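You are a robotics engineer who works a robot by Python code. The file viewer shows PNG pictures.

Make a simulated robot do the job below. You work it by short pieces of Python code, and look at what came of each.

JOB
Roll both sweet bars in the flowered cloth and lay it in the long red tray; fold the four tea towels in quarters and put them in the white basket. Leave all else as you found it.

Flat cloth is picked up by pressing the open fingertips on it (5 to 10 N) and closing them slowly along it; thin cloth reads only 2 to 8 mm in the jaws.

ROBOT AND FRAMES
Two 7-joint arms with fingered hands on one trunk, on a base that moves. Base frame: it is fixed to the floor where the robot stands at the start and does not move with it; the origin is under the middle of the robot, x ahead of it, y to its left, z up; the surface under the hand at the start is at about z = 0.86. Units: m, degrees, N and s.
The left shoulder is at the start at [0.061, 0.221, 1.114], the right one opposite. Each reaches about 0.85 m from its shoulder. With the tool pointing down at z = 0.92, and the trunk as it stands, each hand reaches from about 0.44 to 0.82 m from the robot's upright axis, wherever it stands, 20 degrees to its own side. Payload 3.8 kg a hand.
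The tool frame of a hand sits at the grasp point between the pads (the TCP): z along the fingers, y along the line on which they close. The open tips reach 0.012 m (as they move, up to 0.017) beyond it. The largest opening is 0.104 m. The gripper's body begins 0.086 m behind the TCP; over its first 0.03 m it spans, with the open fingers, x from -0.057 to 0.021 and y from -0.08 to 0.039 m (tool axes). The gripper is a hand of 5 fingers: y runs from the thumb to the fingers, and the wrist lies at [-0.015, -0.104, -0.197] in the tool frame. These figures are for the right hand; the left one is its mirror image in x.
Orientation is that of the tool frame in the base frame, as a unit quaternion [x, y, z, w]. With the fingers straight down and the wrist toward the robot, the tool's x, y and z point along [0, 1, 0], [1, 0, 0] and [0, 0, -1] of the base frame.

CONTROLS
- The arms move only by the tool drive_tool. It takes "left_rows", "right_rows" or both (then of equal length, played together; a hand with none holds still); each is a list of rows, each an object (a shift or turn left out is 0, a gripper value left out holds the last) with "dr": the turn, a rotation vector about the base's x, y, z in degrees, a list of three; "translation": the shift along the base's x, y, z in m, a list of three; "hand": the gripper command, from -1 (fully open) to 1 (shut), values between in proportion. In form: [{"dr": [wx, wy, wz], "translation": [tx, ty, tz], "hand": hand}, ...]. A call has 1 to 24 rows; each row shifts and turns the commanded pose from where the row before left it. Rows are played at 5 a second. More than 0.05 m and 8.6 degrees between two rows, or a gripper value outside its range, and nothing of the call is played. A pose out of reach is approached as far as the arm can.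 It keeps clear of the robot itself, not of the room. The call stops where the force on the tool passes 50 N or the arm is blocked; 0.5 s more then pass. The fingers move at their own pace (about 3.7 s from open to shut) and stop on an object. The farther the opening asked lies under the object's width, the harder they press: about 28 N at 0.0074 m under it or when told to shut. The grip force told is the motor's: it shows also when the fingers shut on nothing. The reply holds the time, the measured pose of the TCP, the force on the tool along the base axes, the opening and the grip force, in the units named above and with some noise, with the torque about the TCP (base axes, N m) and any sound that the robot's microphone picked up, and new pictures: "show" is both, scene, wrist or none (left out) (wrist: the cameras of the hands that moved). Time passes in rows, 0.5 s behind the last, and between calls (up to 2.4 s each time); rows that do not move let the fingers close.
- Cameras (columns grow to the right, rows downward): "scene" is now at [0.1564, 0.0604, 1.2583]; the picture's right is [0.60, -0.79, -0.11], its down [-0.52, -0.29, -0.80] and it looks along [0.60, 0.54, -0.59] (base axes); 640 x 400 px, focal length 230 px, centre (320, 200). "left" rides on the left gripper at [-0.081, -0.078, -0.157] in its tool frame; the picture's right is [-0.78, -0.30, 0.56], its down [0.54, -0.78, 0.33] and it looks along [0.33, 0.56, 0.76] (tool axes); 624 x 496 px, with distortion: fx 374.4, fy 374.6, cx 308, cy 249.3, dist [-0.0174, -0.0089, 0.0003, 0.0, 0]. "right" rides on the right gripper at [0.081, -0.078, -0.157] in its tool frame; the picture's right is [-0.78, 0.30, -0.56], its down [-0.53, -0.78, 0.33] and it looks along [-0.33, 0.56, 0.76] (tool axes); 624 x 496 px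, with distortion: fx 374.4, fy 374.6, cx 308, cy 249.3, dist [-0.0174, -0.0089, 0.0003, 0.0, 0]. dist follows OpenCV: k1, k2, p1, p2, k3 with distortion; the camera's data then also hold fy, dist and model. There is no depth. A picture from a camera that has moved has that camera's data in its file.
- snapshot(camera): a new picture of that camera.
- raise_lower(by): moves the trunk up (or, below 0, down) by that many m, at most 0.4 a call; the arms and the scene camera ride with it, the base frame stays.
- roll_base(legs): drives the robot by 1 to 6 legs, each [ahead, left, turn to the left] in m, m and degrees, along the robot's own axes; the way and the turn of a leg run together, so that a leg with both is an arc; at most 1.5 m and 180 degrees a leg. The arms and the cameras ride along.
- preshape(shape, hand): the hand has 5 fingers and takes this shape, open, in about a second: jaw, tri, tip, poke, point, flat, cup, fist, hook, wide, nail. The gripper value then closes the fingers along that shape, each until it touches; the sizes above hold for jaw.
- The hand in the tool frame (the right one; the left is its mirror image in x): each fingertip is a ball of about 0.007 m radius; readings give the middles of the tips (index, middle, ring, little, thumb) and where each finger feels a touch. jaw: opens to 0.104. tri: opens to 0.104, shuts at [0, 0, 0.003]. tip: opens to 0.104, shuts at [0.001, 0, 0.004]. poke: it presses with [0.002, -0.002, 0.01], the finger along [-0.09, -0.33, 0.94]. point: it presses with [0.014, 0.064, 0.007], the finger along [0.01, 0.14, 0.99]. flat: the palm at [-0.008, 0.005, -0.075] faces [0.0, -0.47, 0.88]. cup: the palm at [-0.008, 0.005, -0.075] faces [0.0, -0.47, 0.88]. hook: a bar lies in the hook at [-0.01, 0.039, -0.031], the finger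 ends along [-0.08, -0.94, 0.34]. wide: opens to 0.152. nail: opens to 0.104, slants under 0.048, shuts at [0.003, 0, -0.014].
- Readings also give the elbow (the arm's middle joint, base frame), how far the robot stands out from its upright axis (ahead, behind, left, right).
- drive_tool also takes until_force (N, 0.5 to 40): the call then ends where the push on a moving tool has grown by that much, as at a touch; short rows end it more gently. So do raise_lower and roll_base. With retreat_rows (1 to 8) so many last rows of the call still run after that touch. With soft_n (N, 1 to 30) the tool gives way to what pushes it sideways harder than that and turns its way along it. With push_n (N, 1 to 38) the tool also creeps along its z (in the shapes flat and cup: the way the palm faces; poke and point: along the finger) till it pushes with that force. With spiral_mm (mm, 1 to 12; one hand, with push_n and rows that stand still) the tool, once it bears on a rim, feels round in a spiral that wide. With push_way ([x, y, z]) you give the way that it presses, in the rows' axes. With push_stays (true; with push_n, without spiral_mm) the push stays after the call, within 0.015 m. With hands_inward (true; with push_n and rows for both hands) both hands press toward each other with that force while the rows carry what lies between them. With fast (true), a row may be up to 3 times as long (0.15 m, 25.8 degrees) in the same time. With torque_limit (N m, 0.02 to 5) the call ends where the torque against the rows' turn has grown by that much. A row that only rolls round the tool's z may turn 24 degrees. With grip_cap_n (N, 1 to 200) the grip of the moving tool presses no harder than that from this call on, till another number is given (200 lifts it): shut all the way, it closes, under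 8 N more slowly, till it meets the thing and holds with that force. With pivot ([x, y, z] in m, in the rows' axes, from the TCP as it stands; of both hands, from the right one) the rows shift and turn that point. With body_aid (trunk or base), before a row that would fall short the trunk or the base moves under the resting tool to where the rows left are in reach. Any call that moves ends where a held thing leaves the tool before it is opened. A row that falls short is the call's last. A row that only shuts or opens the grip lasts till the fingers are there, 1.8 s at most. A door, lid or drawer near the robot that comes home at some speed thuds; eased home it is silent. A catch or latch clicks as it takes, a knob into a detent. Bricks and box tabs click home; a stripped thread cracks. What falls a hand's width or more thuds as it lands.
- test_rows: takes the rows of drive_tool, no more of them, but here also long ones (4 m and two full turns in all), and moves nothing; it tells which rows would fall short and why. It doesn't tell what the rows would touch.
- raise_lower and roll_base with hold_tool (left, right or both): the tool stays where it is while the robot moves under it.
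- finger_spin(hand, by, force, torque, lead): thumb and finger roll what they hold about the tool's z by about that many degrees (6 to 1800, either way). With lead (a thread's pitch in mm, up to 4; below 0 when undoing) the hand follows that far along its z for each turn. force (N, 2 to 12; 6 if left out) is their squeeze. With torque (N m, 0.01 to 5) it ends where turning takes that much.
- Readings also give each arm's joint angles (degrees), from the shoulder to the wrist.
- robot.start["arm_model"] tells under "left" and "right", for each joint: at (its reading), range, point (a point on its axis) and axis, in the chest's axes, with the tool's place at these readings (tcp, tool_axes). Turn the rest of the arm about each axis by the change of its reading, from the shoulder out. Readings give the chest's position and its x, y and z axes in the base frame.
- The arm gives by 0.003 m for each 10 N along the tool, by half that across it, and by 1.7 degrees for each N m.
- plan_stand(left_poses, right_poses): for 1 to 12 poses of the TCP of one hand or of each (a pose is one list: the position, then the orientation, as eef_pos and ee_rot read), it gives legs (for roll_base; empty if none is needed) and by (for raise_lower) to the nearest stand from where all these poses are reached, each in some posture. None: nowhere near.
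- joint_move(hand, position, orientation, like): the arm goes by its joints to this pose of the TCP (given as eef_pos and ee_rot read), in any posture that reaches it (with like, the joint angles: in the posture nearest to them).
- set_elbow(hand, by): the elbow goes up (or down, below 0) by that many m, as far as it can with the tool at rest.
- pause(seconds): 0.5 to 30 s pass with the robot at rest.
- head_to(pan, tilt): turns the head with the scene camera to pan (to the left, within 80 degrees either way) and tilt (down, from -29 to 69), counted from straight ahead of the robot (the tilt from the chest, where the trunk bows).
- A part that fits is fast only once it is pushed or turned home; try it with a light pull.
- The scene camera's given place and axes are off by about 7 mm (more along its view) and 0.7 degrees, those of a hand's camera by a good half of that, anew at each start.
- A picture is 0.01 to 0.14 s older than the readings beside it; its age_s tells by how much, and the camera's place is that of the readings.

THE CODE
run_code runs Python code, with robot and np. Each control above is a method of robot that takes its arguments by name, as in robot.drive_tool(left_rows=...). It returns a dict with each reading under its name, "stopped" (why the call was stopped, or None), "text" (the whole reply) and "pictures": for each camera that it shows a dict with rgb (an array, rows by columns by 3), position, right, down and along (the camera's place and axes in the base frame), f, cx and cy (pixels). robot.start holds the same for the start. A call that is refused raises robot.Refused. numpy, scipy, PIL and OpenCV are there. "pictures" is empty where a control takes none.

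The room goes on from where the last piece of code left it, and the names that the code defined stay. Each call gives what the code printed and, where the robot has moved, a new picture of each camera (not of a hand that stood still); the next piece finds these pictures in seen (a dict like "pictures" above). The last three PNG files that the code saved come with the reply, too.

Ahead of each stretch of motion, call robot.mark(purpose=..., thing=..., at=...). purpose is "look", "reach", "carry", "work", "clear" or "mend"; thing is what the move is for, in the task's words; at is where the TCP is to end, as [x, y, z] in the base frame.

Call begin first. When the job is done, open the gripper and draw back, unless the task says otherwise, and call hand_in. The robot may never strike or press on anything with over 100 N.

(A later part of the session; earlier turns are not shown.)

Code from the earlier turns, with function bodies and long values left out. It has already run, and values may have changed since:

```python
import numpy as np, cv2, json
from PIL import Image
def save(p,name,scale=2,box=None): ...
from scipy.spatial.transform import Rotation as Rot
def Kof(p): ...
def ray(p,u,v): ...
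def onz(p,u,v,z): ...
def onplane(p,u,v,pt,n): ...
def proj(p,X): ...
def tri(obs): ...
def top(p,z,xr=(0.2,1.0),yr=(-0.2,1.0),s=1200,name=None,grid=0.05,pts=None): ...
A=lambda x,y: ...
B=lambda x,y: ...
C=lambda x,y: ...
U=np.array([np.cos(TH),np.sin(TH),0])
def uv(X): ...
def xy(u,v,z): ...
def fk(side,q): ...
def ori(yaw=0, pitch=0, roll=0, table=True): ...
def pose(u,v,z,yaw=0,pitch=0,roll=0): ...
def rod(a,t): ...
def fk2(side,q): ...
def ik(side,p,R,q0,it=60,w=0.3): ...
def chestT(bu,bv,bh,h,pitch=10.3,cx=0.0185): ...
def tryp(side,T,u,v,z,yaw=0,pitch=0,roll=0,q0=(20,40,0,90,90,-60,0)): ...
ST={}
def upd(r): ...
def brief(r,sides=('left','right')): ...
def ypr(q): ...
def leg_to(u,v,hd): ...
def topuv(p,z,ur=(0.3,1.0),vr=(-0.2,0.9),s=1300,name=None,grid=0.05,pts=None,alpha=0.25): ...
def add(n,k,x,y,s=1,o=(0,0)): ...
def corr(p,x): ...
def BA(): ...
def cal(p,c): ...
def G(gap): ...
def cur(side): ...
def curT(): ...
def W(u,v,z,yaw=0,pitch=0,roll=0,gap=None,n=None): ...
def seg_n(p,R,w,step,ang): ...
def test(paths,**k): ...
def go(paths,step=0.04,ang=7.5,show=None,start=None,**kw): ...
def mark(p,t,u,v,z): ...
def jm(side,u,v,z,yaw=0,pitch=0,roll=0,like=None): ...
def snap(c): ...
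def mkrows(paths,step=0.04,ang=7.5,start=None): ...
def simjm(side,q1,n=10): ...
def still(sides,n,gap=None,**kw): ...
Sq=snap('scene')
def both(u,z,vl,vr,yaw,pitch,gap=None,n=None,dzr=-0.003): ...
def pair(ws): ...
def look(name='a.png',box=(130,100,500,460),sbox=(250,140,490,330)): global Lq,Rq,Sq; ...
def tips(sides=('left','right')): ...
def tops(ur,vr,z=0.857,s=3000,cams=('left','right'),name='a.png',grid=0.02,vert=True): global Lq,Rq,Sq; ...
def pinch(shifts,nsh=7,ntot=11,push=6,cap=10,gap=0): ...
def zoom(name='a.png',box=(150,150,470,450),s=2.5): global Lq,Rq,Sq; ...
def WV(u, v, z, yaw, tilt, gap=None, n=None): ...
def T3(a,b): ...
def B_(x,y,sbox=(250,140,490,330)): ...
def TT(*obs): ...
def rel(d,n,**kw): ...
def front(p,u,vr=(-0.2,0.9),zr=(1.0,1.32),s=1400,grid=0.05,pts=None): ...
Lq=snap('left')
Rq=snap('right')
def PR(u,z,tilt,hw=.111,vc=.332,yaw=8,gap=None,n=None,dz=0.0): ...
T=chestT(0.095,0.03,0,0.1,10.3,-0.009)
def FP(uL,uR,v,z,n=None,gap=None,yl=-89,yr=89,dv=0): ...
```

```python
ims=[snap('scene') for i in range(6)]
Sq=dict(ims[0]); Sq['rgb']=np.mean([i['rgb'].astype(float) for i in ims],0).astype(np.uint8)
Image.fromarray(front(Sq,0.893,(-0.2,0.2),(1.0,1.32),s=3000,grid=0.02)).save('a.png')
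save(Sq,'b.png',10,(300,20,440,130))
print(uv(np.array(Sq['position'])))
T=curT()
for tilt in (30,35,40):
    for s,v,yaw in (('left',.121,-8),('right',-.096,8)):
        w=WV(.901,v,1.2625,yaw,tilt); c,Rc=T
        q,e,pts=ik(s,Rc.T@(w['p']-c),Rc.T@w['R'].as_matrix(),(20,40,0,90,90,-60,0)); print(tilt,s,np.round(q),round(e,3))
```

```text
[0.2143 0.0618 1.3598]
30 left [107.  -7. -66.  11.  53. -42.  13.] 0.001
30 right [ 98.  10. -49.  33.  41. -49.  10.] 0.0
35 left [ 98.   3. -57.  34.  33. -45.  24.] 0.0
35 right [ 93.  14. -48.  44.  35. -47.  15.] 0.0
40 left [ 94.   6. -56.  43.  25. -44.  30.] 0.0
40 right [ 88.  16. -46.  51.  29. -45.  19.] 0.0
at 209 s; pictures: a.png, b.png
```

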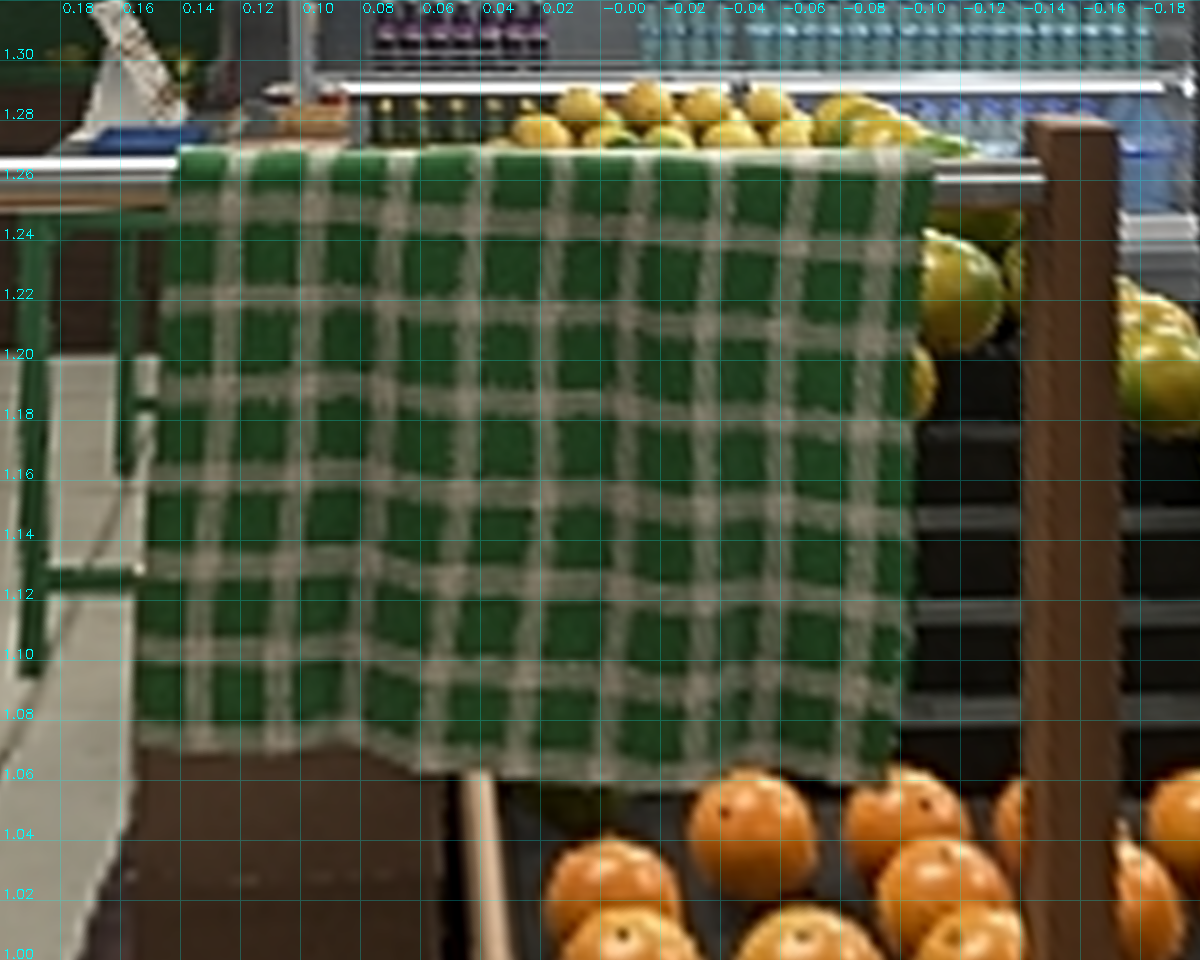

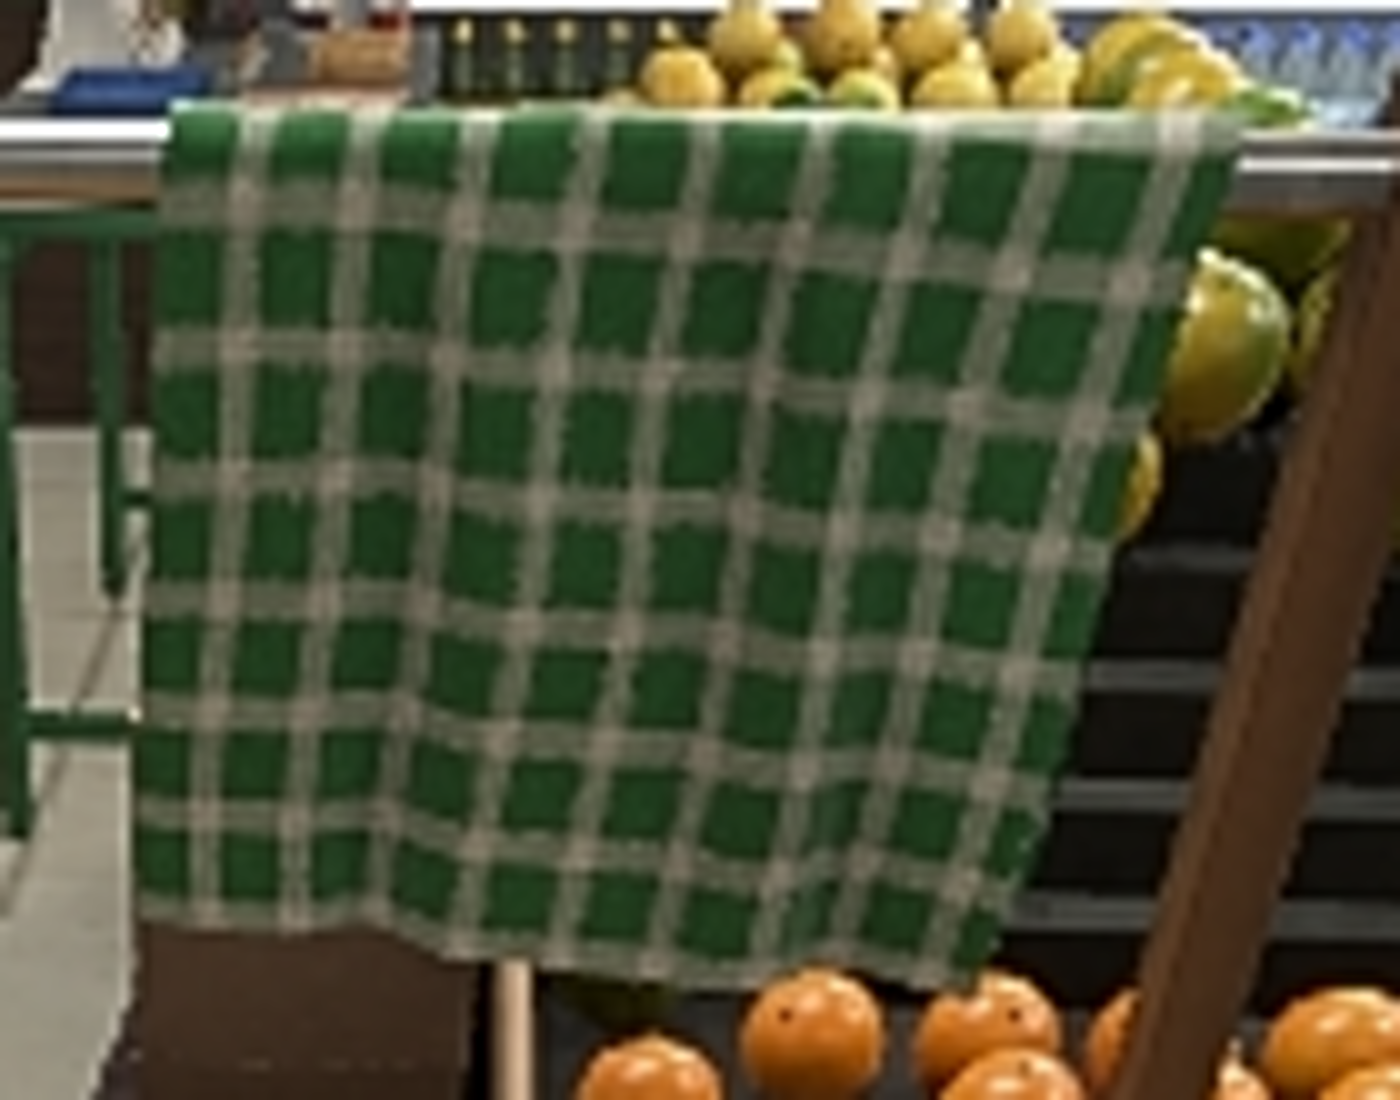

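```python
SPH=[((0.081,-0.078,-0.157),.026),((0.04,-0.08,-0.165),.015),((-0.015,-0.104,-0.197),.05),((-0.015,-0.06,-0.145),.04),((-0.017,-0.01,-0.10),.04),((-0.017,0.02,-0.05),.038),((0,-0.03,-0.04),.022),((-0.01,0,0),.025)]
def clear2(paths,start=None):
    rows=mkrows(paths,start=start); st={s:list(start[s] if start else cur(s)) for s in paths}; out=[]
    for i in range(len(rows['left'])):
        P={}
        for s in rows:
            st[s][0]=st[s][0]+np.array(rows[s][i]['translation']); st[s][1]=Rot.from_rotvec(np.radians(rows[s][i]['dr']))*st[s][1]
            m=np.array([-1,1,1]) if s=='left' else np.ones(3)
            P[s]=np.array([st[s][0]+st[s][1].apply(np.array(c)*m) for c,r in SPH])
        rr=np.array([r for c,r in SPH])
        out.append((np.linalg.norm(P['left'][:,None]-P['right'][None],axis=2)-rr[:,None]-rr[None]).min())
    print('clearance',np.round(out,3))
def ikw(s,w,T=None,q0=(20,40,0,90,90,-60,0)):
    c,Rc=T or curT(); q,e,pts=ik(s,Rc.T@(w['p']-c),Rc.T@w['R'].as_matrix(),q0)
    print(s[0],np.round(uv(w['p']),3),np.round(q),'err %.3f'%e,'elbow',np.round(uv(Rc@pts[3]+c),2)); return q
vL,vR=.116,-.08
P1=pair([FP(.652,.48,-.06,.885,4,gap=.024),FP(.652,.48,-.068,.93,3)])
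P1['left']+=[WV(.69,.07,1.06,-50,8,gap=.045),WV(.76,vL,1.21,-12,24),WV(.81,vL,1.29,-10,34),WV(.877,vL,1.295,-10,36,n=3)]
P1['right']+=[WV(.57,-.10,1.06,50,8,gap=.045),WV(.74,vR-.01,1.21,12,24),WV(.81,vR,1.29,10,34),WV(.877,vR,1.295,10,36,n=3)]
clear2(P1); test(P1)
for w in [PR(.72,1.39,30,.1,.02,10),PR(.62,1.25,12,.1,.16,10),PR(.47,1.09,0,.1,.29,10),PR(.68,.882,0,.1,.29,10),FP(.645,.475,.29,.87),FP(.645,.475,.29,1.0),FP(.575,.405,.06,.99),FP(.575,.405,-.12,.9)]:
    ikw('left',w[0]); ikw('right',w[1])
print([j['range'] for j in robot.start['arm_model']['right']['joints']] if 'joints' in robot.start['arm_model']['right'] else robot.start['arm_model']['right'])
```

```text
clearance [0.061 0.061 0.061 0.061 0.061 0.061 0.061 0.068 0.079 0.082 0.091 0.105 0.125 0.127 0.125 0.102 0.078 0.054 0.03  0.024 0.018 0.012 0.012 0.012 0.012]
25 rows: every row is in reach
left fingertips at the last pose, as now bent (base frame): [[0.843, 0.284, 1.294], [0.84, 0.301, 1.295], [0.834, 0.318, 1.299], [0.828, 0.33, 1.311], [0.831, 0.29, 1.287]]
right fingertips at the last pose, as now bent (base frame): [[0.878, 0.106, 1.293], [0.885, 0.09, 1.296], [0.885, 0.073, 1.297], [0.884, 0.058, 1.31], [0.87, 0.095, 1.286]]
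l [0.72 0.12 1.39] [112.  25. -65.  79.  52. -78.  38.] err 0.000 elbow [0.38 0.37 1.32]
r [ 0.72 -0.08  1.39] [110.  34. -61.  83.  55. -77.  33.] err 0.000 elbow [ 0.37 -0.31  1.3 ]
l [0.62 0.26 1.25] [105.  59. -68. 109.  73. -81.  38.] err 0.000 elbow [0.29 0.51 1.26]
r [0.62 0.06 1.25] [117.  27. -83.  98.  69. -83.  62.] err 0.000 elbow [ 0.38 -0.27  1.33]
l [0.47 0.39 1.09] [-19.  69.  45. 135.  76. -83.  20.] err 0.000 elbow [0.11 0.56 1.13]
r [0.47 0.19 1.09] [115.   6. -95. 109.  72. -83.  95.] err 0.000 elbow [ 0.4  -0.17  1.33]
l [0.68  0.39  0.882] [ 37.  49. -31.  85.  52. -58.   6.] err 0.000 elbow [0.26 0.49 1.07]
r [0.68  0.19  0.882] [ 68.  -5. -76.  56.  30. -66.  56.] err 0.000 elbow [ 0.39 -0.11  1.1 ]
l [0.645 0.29  0.87 ] [ 58.  38. -50.  60.  95. -81. -81.] err 0.000 elbow [0.33 0.44 1.09]
r [0.475 0.29  0.87 ] [ 61.  -3. -78.  75.  66. -57. -18.] err 0.000 elbow [ 0.37 -0.12  1.07]
l [0.645 0.29  1.   ] [ 73.  45. -58.  68. 105. -87. -70.] err 0.000 elbow [0.34 0.46 1.15]
r [0.475 0.29  1.   ] [ 79.  -1. -78.  83.  79. -63.  -9.] err 0.000 elbow [ 0.41 -0.13  1.15]
l [0.575 0.06  0.99 ] [ 69.  31. -63.  91.  91. -73. -37.] err 0.000 elbow [0.37 0.4  1.12]
r [0.405 0.06  0.99 ] [ 61.  44. -64. 130.  80. -69. -11.] err 0.000 elbow [ 0.33 -0.35  1.11]
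l [ 0.575 -0.12   0.9  ] [ 67.  -0. -72.  63.  79. -61. -37.] err 0.000 elbow [0.39 0.25 1.1 ]
r [ 0.405 -0.12   0.9  ] [  9.  69. -22. 129.  91. -65. -51.] err 0.000 elbow [ 0.16 -0.43  1.11]
{'at': [160.17, 6.57, -89.44, 52.87, -73.08, 106.36, -130.71], 'range': [[-66.0, 170.0], [-23.0, 147.0], [-147.0, 147.0], [2.0, 144.0], [-164.0, 164.0], [-115.0, 115.0], [-172.0, 172.0]], 'point': [[0.0398, -0.1522, 0.0002], [0.0398, -0.2212, 0.0002], [0.0693, -0.2312, 0.0821], [0.139, -0.2253, 0.2764], [0.1702, -0.1698, 0.365], [0.2208, -0.0086, 0.5105], [0.261, -0.0087, 0.4729]], 'axis': [[0.0, -1.0, -0.0001], [0.9408, 0.0001, -0.339], [0.3368, -0.1145, 0.9346], [-0.9411, -0.0097, 0.3379], [0.2269, 0.7229, 0.6527], [-0.5136, 0.6582, -0.5504], [0.73, -0.0019, -0.6834]], 'slides': [False, False, False, False, False, False, False], 'tcp': [0.3577, 0.0062, 0.3342], 'tool_axes': [[0.0067, 1.0, 0.0045], [0.9851, -0.0074, 0.1717], [0.1717, 0.0032, -0.9851]]}
at 209 s; pictures: scene
```

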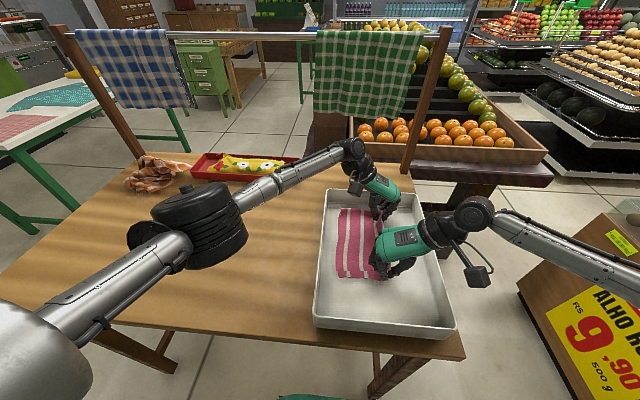

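```python
mark('clear','pink tea towel',.652,-.068,.93)
r=go({s:P1[s][:2] for s in P1})
mark('reach','green tea towel',.877,vL,1.295)
r=go({s:P1[s][2:] for s in P1})
look(sbox=(280,0,480,160))
tops((0.35,0.76),(-0.2,0.15),z=0.865,s=2000,cams=('scene',),name='c.png')
```

```text
t=210.9 stopped=None base=[0.097 0.057 0.1  ] chest=[0.086 0.055 1.224]
 l uvz=[ 0.6523 -0.0682  0.9302] ypr=[-89.1   0.1   0.1] F=[0.2 0.2 0.1] gap=0.0239 g=0.1 q=[ 79  -1 -78  43  99 -63 -54]
 r uvz=[ 0.4792 -0.0671  0.9302] ypr=[89.   0.5 -0. ] F=[ 0.  -0.3  0.1] gap=0.0255 g=0.0 q=[ 54  61 -62 116  96 -63 -44]
  # left joints allow a turn about the tool's z of: [10.0, -130.0]
  # right joints allow a turn about the tool's z of: [120.0, -160.0]
t=215.1 stopped=None base=[0.097 0.057 0.1  ] chest=[0.086 0.055 1.226]
 l uvz=[0.8772 0.1169 1.2948] ypr=[-12.1  35.4   6.7] F=[-0.3  0.2  0.1] gap=0.0449 g=0.0 q=[106  11 -78  45  49 -46  34]
 r uvz=[ 0.8772 -0.0794  1.2956] ypr=[11.9 35.1 -6.9] F=[ 0.4 -1.4  0.9] gap=0.0455 g=0.1 q=[ 96  18 -55  52  39 -51  20]
  # left joints allow a turn about the tool's z of: [20.0, -40.0]
  # right joints allow a turn about the tool's z of: [60.0, -30.0]
at 215 s; pictures: scene, right, left, a.png, b.png, c.png
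```

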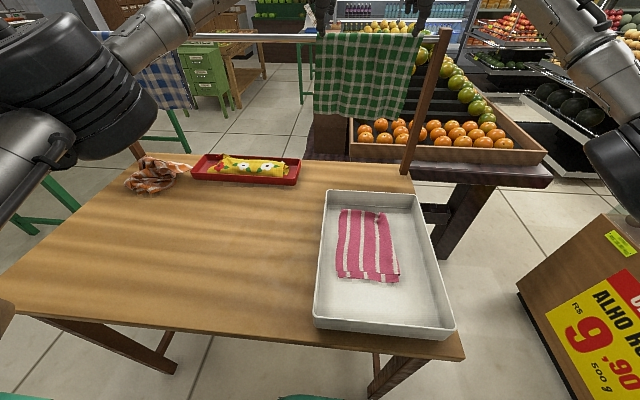

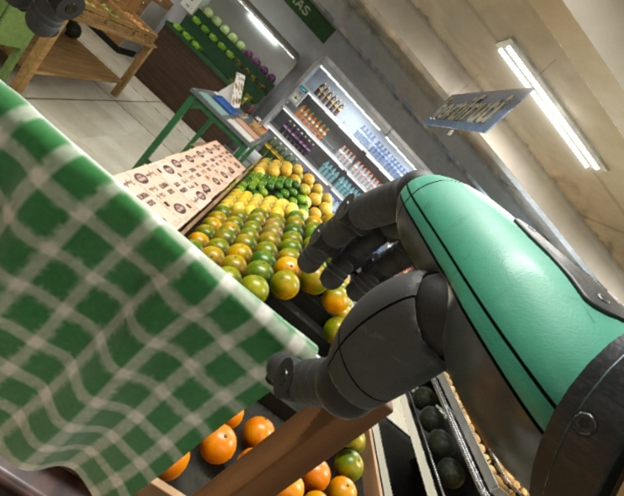

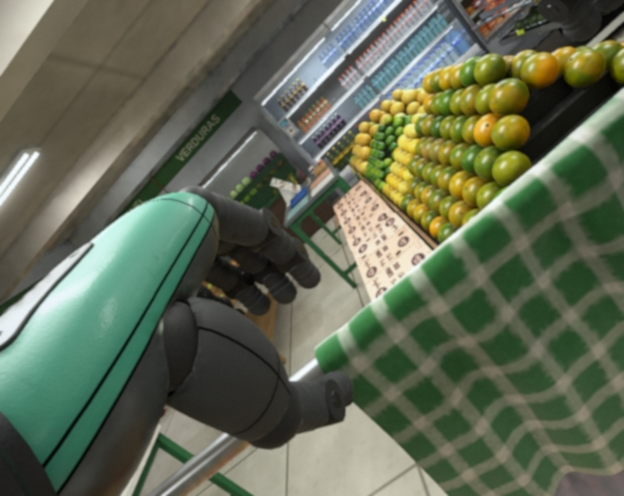

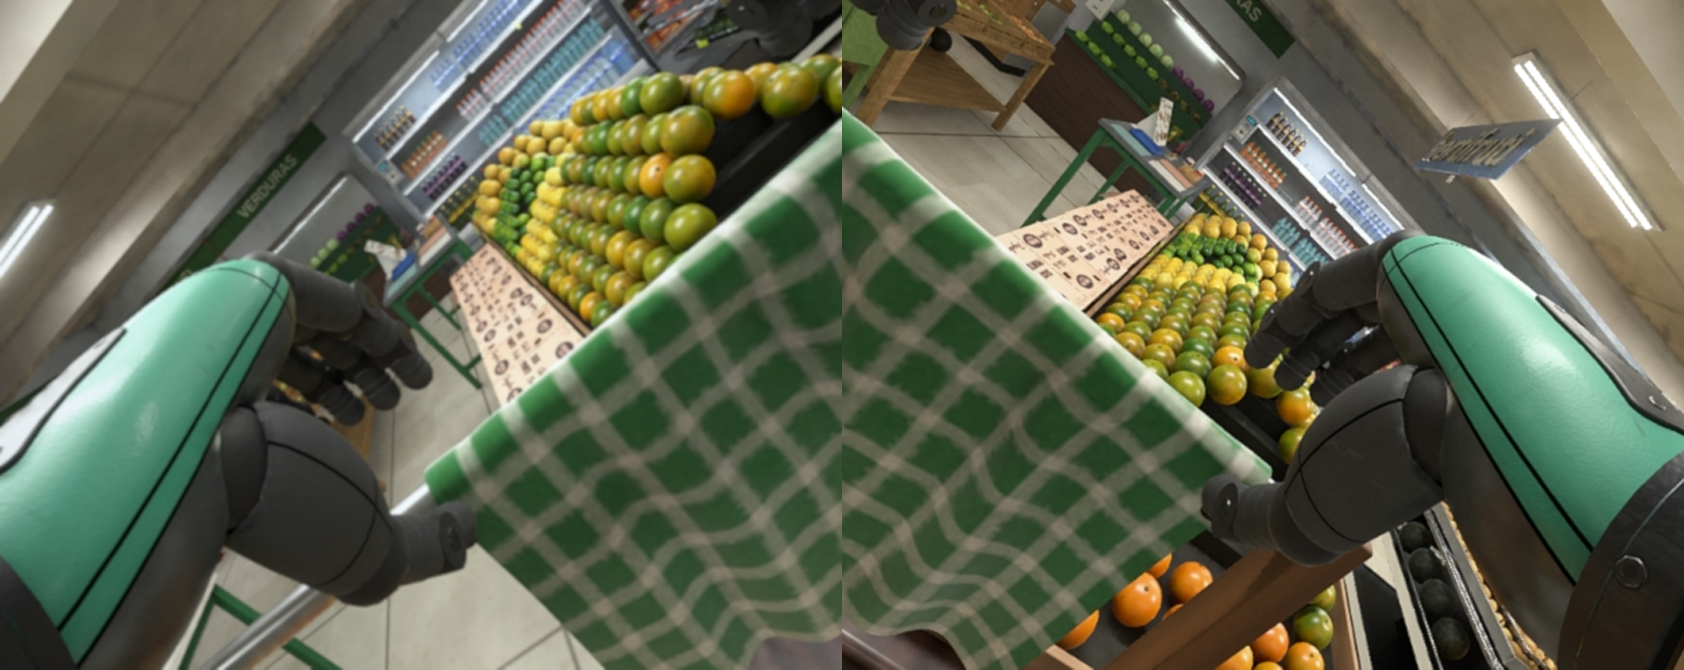

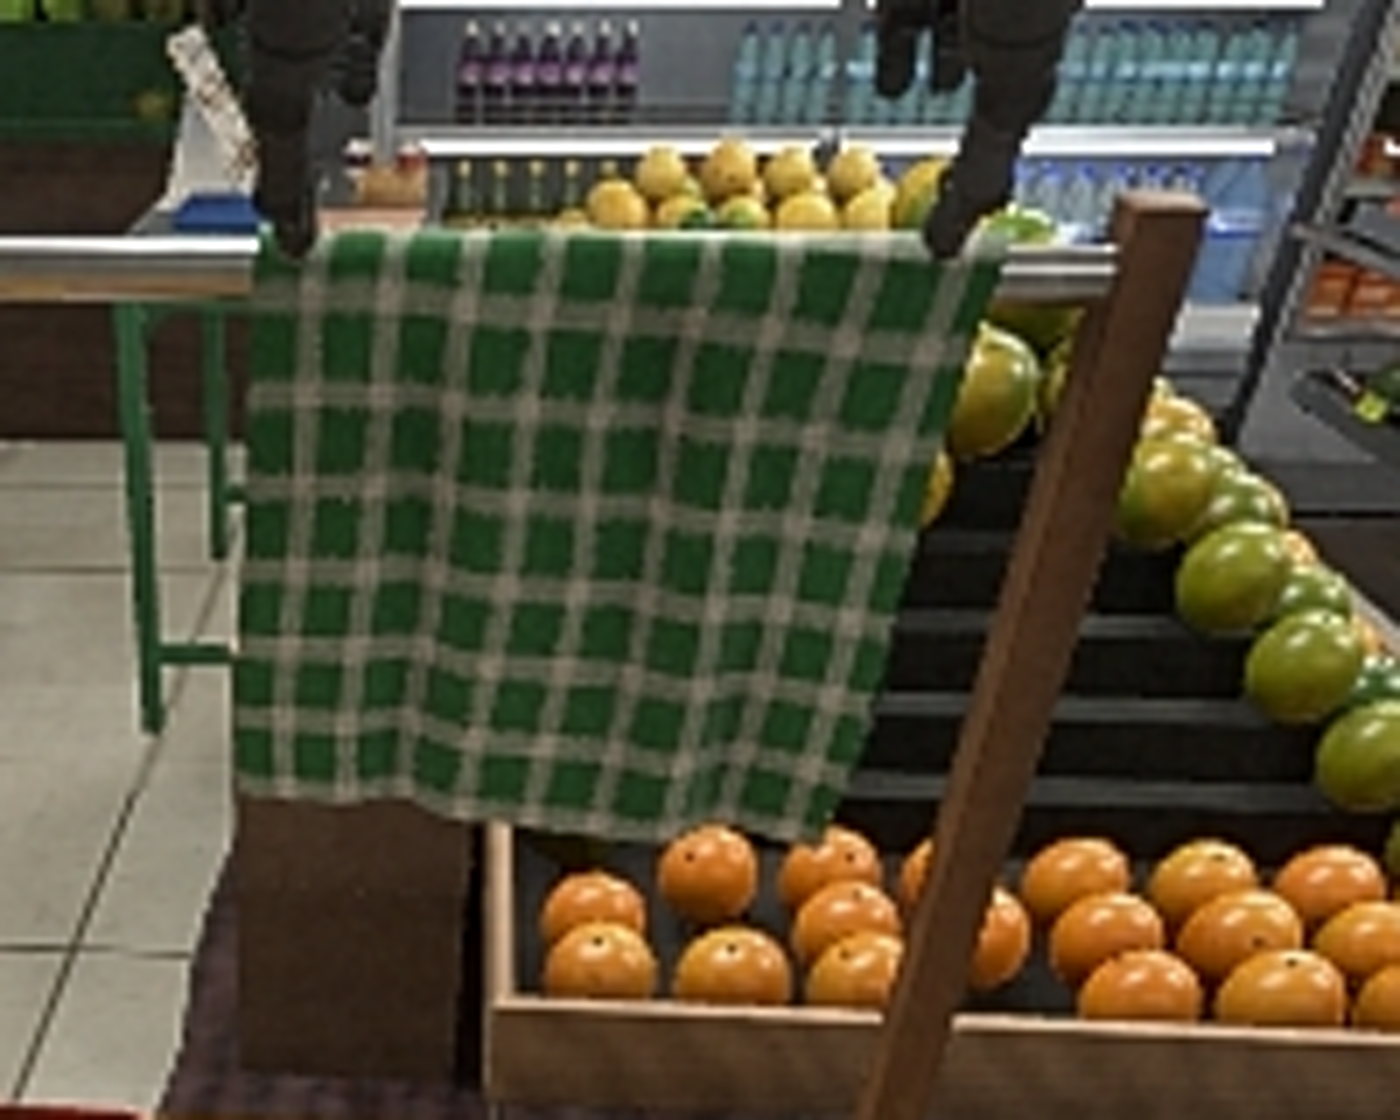

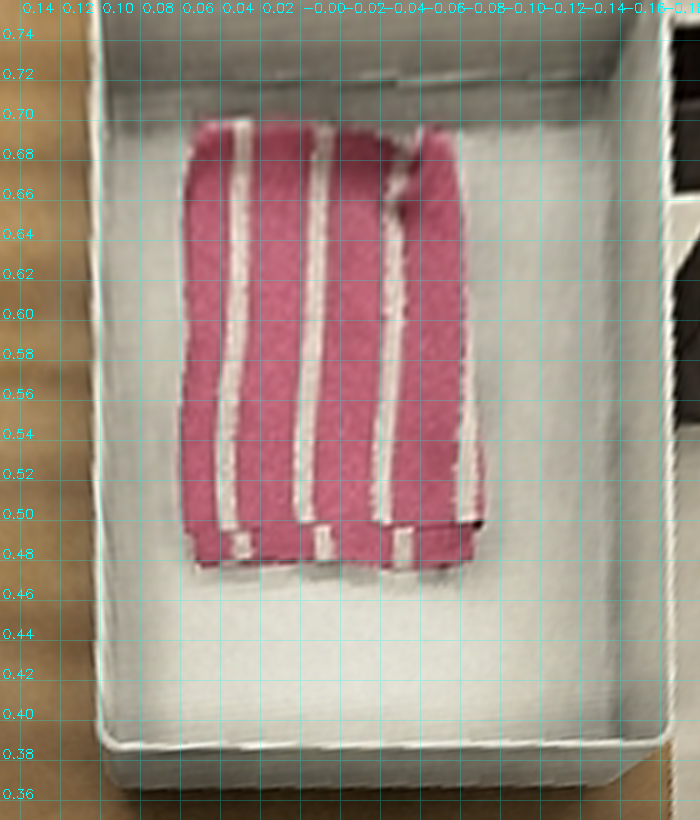

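```python
Image.fromarray(np.vstack([front(p,0.893,(-0.19,0.18),(1.19,1.31),s=3600,grid=0.02,pts=tips()) for p in (Lq,Rq,Sq)])).save('a.png')
print(tips())
```

```text
[[ 0.902   0.106   1.3088]
 [ 0.9047  0.1227  1.31  ]
 [ 0.9054  0.1382  1.3152]
 [ 0.9013  0.1546  1.3266]
 [ 0.8548  0.1223  1.2753]
 [ 0.9025 -0.0683  1.3087]
 [ 0.9049 -0.0852  1.3099]
 [ 0.9051 -0.1022  1.3157]
 [ 0.9006 -0.117   1.3282]
 [ 0.8545 -0.0846  1.2759]]
at 215 s; pictures: a.png
```

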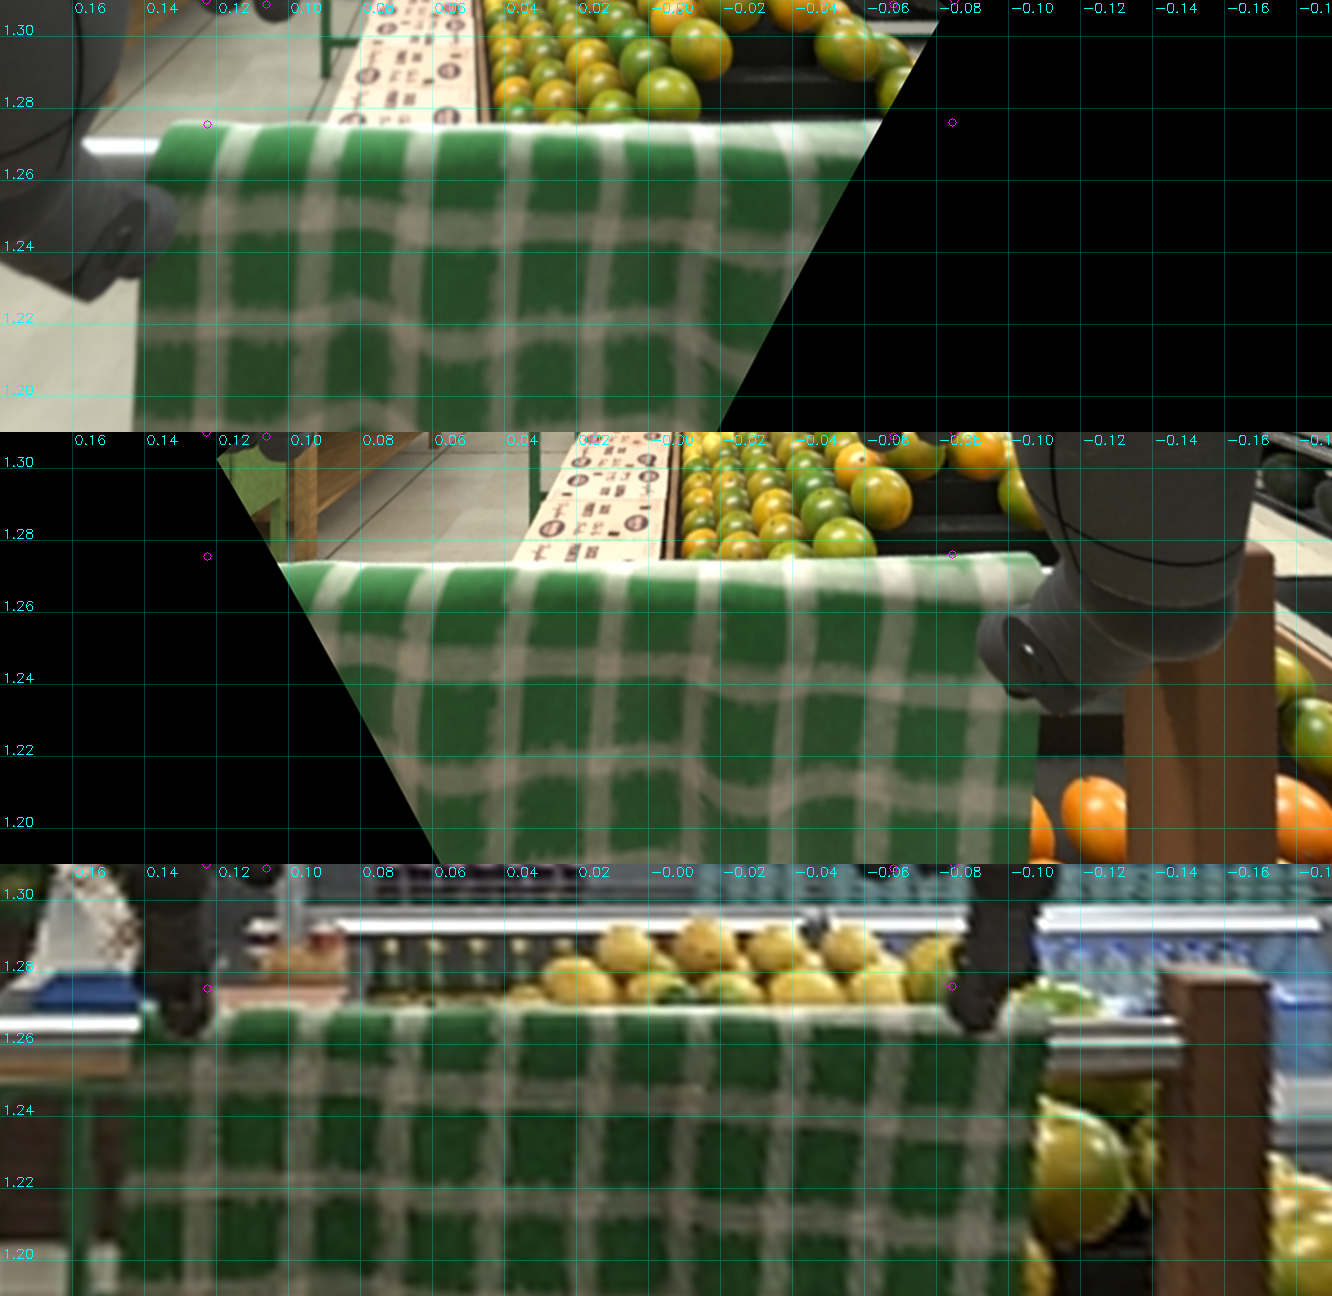

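```python
vL,vR=.114,-.082
def RP(u,z,tilt=36,n=None,gap=None,sp=0,dv=0,yaw=10): return WV(u,vL+sp+dv,z,-yaw,tilt,gap,n),WV(u,vR-sp+dv,z,yaw,tilt,gap,n)
mark('reach','green tea towel',.9004,vL,1.2615)
r=go(pair([RP(.9004,1.2615,n=5)]))
r=still(('left','right'),7,gap=0,grip_cap_n=8)
print(ST['left_fingertips'],ST['right_fingertips'])
zoom('c.png')
```

```text
t=216.8 stopped=None base=[0.097 0.057 0.1  ] chest=[0.086 0.055 1.226]
 l uvz=[0.9002 0.1136 1.2619] ypr=[-12.5  35.6   7.4] F=[-0.2  0.2  0.5] gap=0.0449 g=0.1 q=[104   6 -78  36  48 -40  31]
 r uvz=[ 0.9002 -0.0831  1.2612] ypr=[12.9 35.5 -7.7] F=[ 0.9 -1.4  0.9] gap=0.0455 g=0.0 q=[ 94  15 -56  45  39 -45  17]
  # left joints allow a turn about the tool's z of: [10.0, -30.0]
  # right joints allow a turn about the tool's z of: [50.0, -20.0]
t=220.9 stopped=None base=[0.097 0.057 0.1  ] chest=[0.083 0.055 1.226]
 l uvz=[0.8961 0.1132 1.2693] ypr=[-12.5  36.1   7.5] F=[-1.9  0.1  8.1] gap=0.0018 g=8.3 q=[104   6 -78  36  48 -40  31]
 r uvz=[ 0.8962 -0.0824  1.2665] ypr=[13.1 35.9 -7.7] F=[-2.  -1.1  5.7] gap=0.0023 g=8.0 q=[ 94  16 -55  46  39 -45  17]
  # left_mean force: [0.1, 0.05, 5.11]
  # right_mean force: [0.6, -1.2, 4.59]
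  # left joints allow a turn about the tool's z of: [10.0, -30.0]
  # right joints allow a turn about the tool's z of: [50.0, -20.0]
[[-0.006, 0.0109, 0.0045], [0.0106, 0.0103, 0.0052], [0.0272, 0.0037, -0.0008], [0.0432, 0.0047, -0.012], [-0.0006, -0.0056, 0.0025]] [[0.0064, 0.0124, 0.004], [-0.0103, 0.0117, 0.0032], [-0.0271, 0.0052, 0.0], [-0.0421, 0.0081, -0.0118], [0.0012, -0.0012, 0.0022]]
at 222 s; pictures: scene, right, left, c.png
```

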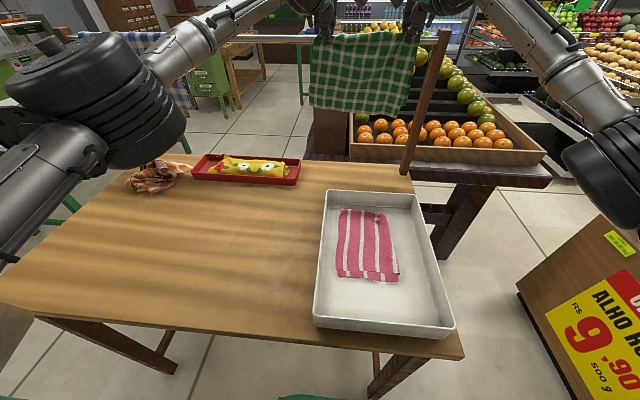

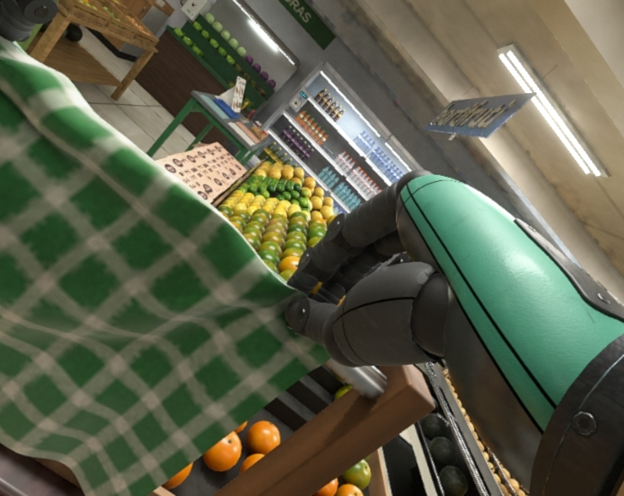

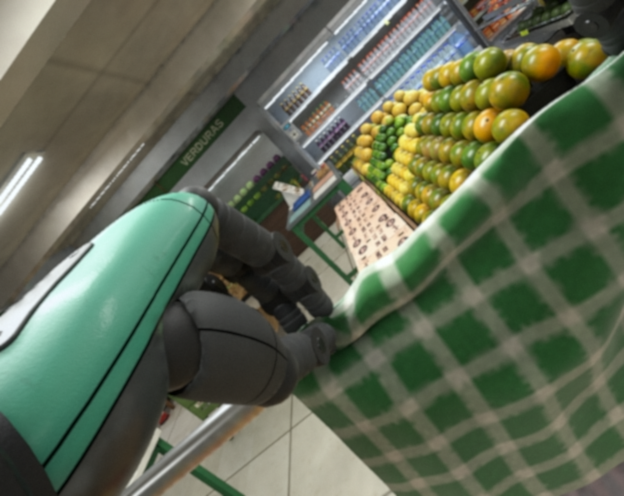

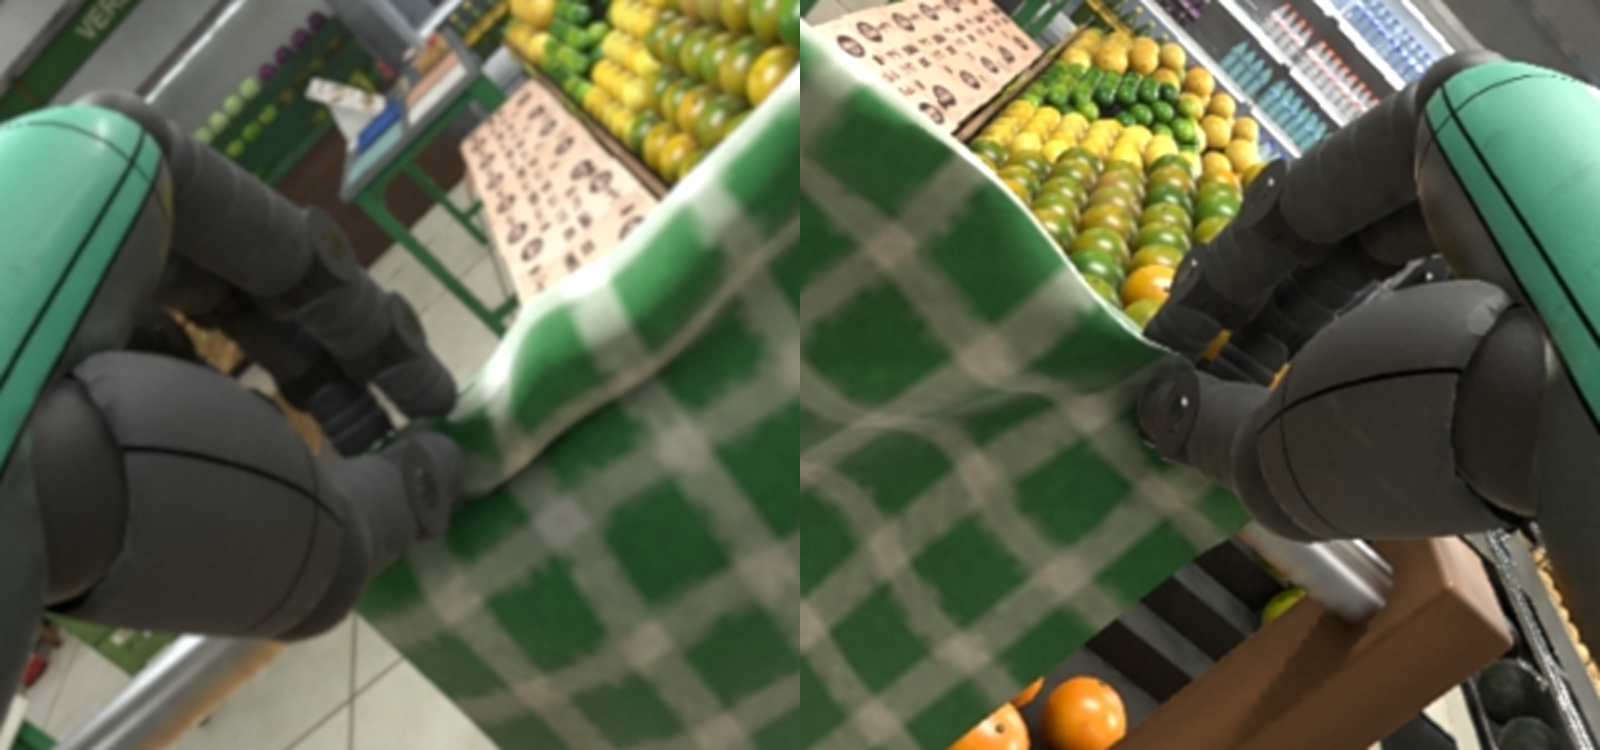

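```python
mark('carry','green tea towel',.72,vL,1.39)
r=go(pair([RP(.889,1.279,n=4),RP(.878,1.298,n=3,sp=.002)]),grip_cap_n=10)
print(ST['left_fingertips'],ST['right_fingertips'])
zoom('c.png')
save(Sq,'b.png',7,(280,0,480,160))
```

```text
t=223.7 stopped=None base=[0.097 0.057 0.1  ] chest=[0.086 0.055 1.226]
 l uvz=[0.8821 0.1167 1.2911] ypr=[-12.2  34.7   7.6] F=[-0.2  0.2  0.1] gap=0.0012 g=9.5 q=[106   9 -77  42  49 -46  32]
 r uvz=[ 0.8821 -0.0845  1.2922] ypr=[12.  35.2 -7. ] F=[ 0.7 -1.3  0.7] gap=0.0018 g=10.2 q=[ 96  17 -54  50  39 -50  19]
  # left joints allow a turn about the tool's z of: [20.0, -40.0]
  # right joints allow a turn about the tool's z of: [50.0, -30.0]
[[-0.0052, 0.0098, 0.0037], [0.0098, 0.0069, 0.0044], [0.0278, 0.0009, -0.0013], [0.0433, 0.0037, -0.0121], [-0.0006, -0.0056, 0.0025]] [[0.0064, 0.0124, 0.004], [-0.0117, 0.0113, 0.0031], [-0.0271, 0.0052, 0.0], [-0.0421, 0.0081, -0.0118], [0.0012, -0.0012, 0.0022]]
at 224 s; pictures: scene, right, left, c.png, b.png
```

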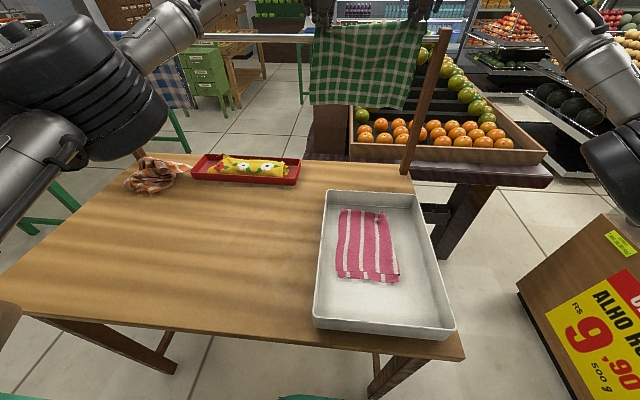

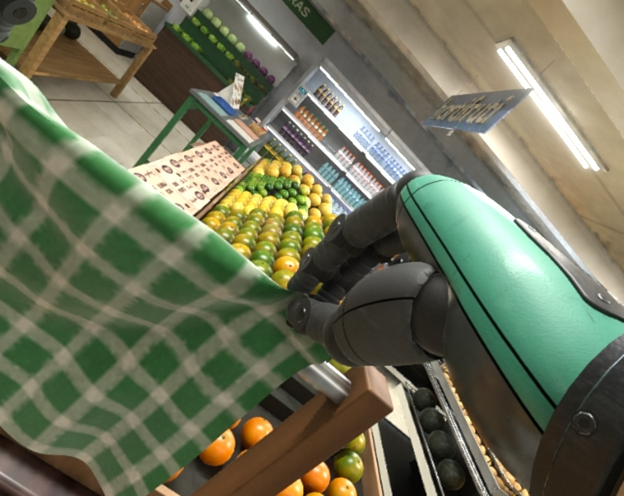

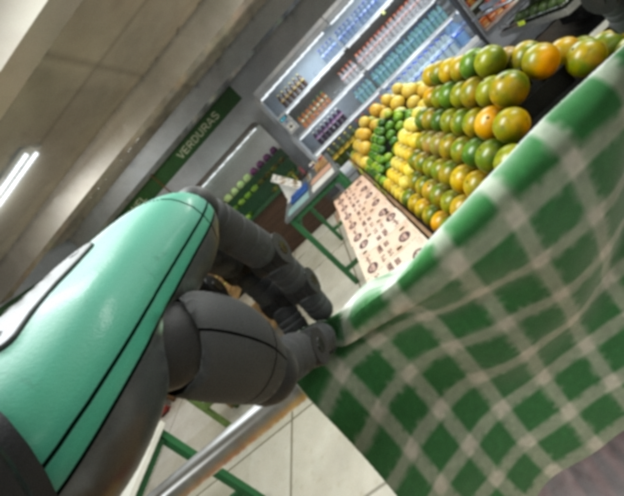

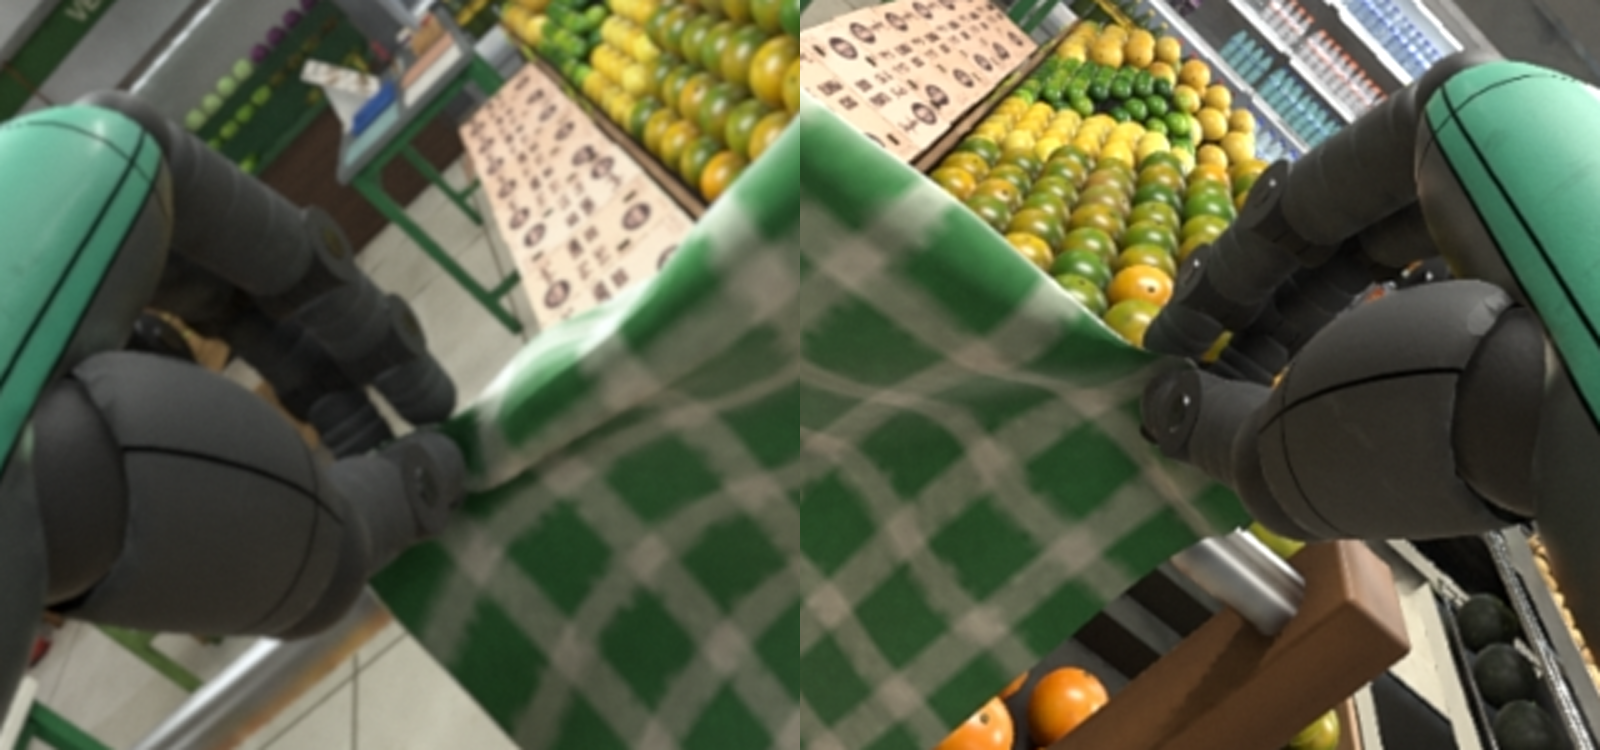

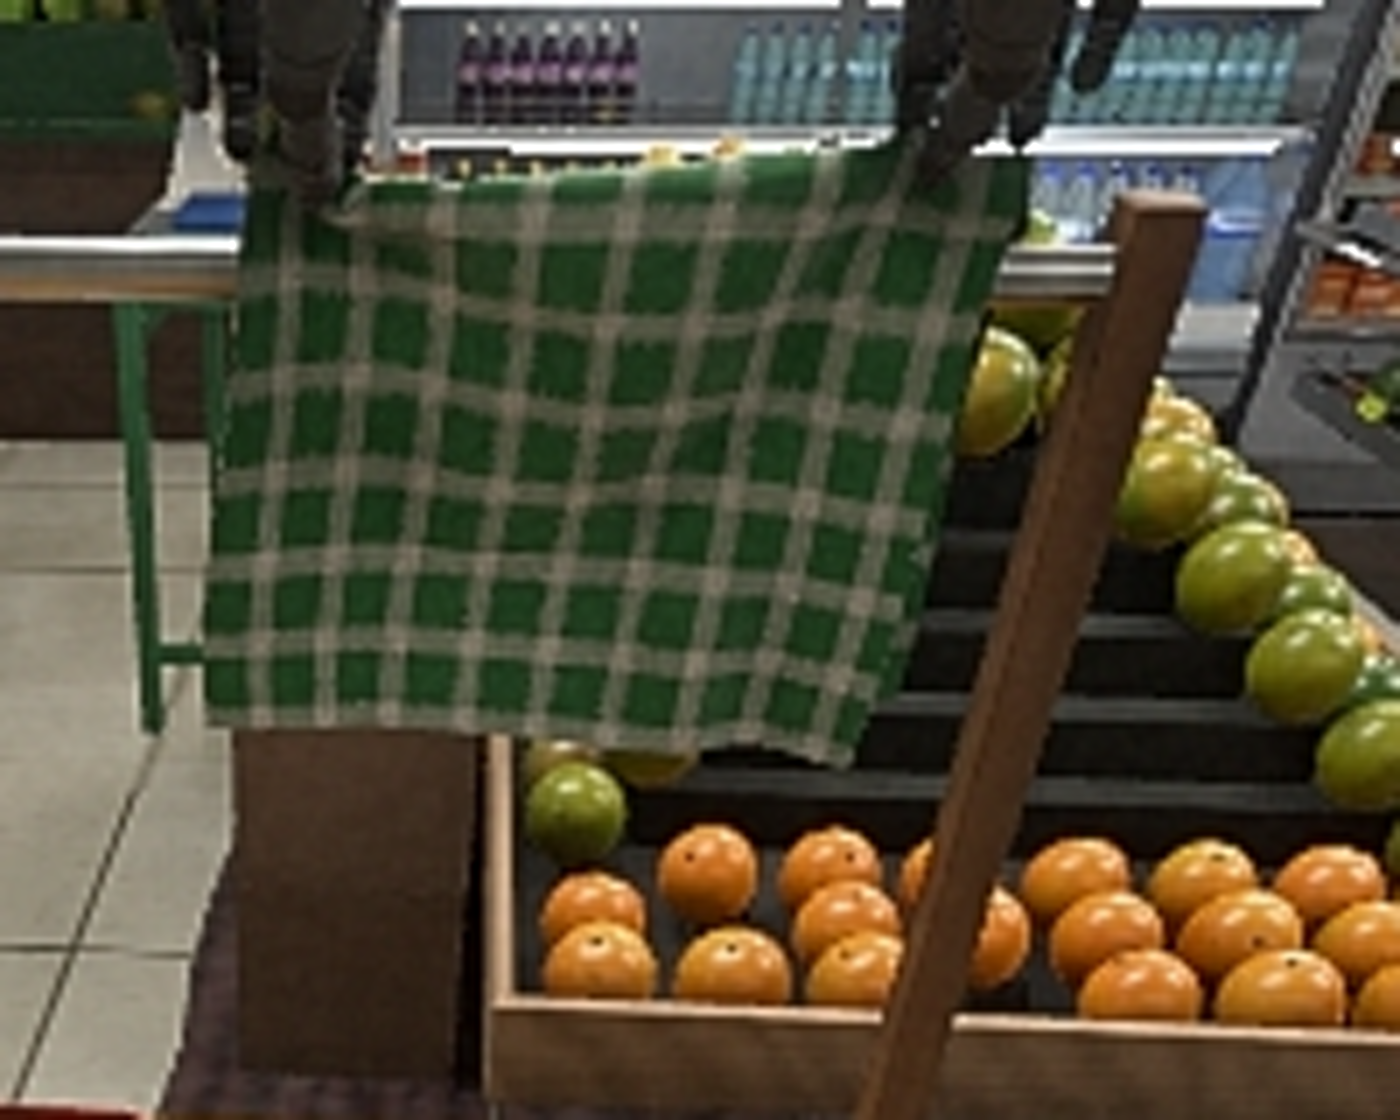

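```python
mark('carry','green tea towel',.50,.39,1.09)
P=pair([RP(.855,1.34,34,n=3,sp=.004),RP(.79,1.385,30,n=3,sp=.005),RP(.72,1.385,26,n=3,sp=.005,dv=.01),RP(.62,1.26,12,sp=.005,dv=.15,n=7),RP(.50,1.11,0,sp=.005,dv=.274,n=7)])
clear2(P); test(P)
```

```text
clearance [0.016 0.018 0.02  0.02  0.021 0.022 0.022 0.022 0.022 0.022 0.022 0.022 0.022 0.022 0.022 0.022 0.022 0.022 0.022 0.022 0.022 0.022 0.022]
23 rows: every row is in reach
left fingertips at the last pose, as now bent (base frame): [[0.421, 0.479, 1.105], [0.417, 0.496, 1.105], [0.411, 0.513, 1.11], [0.413, 0.528, 1.121], [0.405, 0.484, 1.107]]
right fingertips at the last pose, as now bent (base frame): [[0.462, 0.294, 1.106], [0.466, 0.278, 1.107], [0.466, 0.261, 1.11], [0.475, 0.247, 1.122], [0.451, 0.285, 1.108]]
at 225 s; pictures: scene
```

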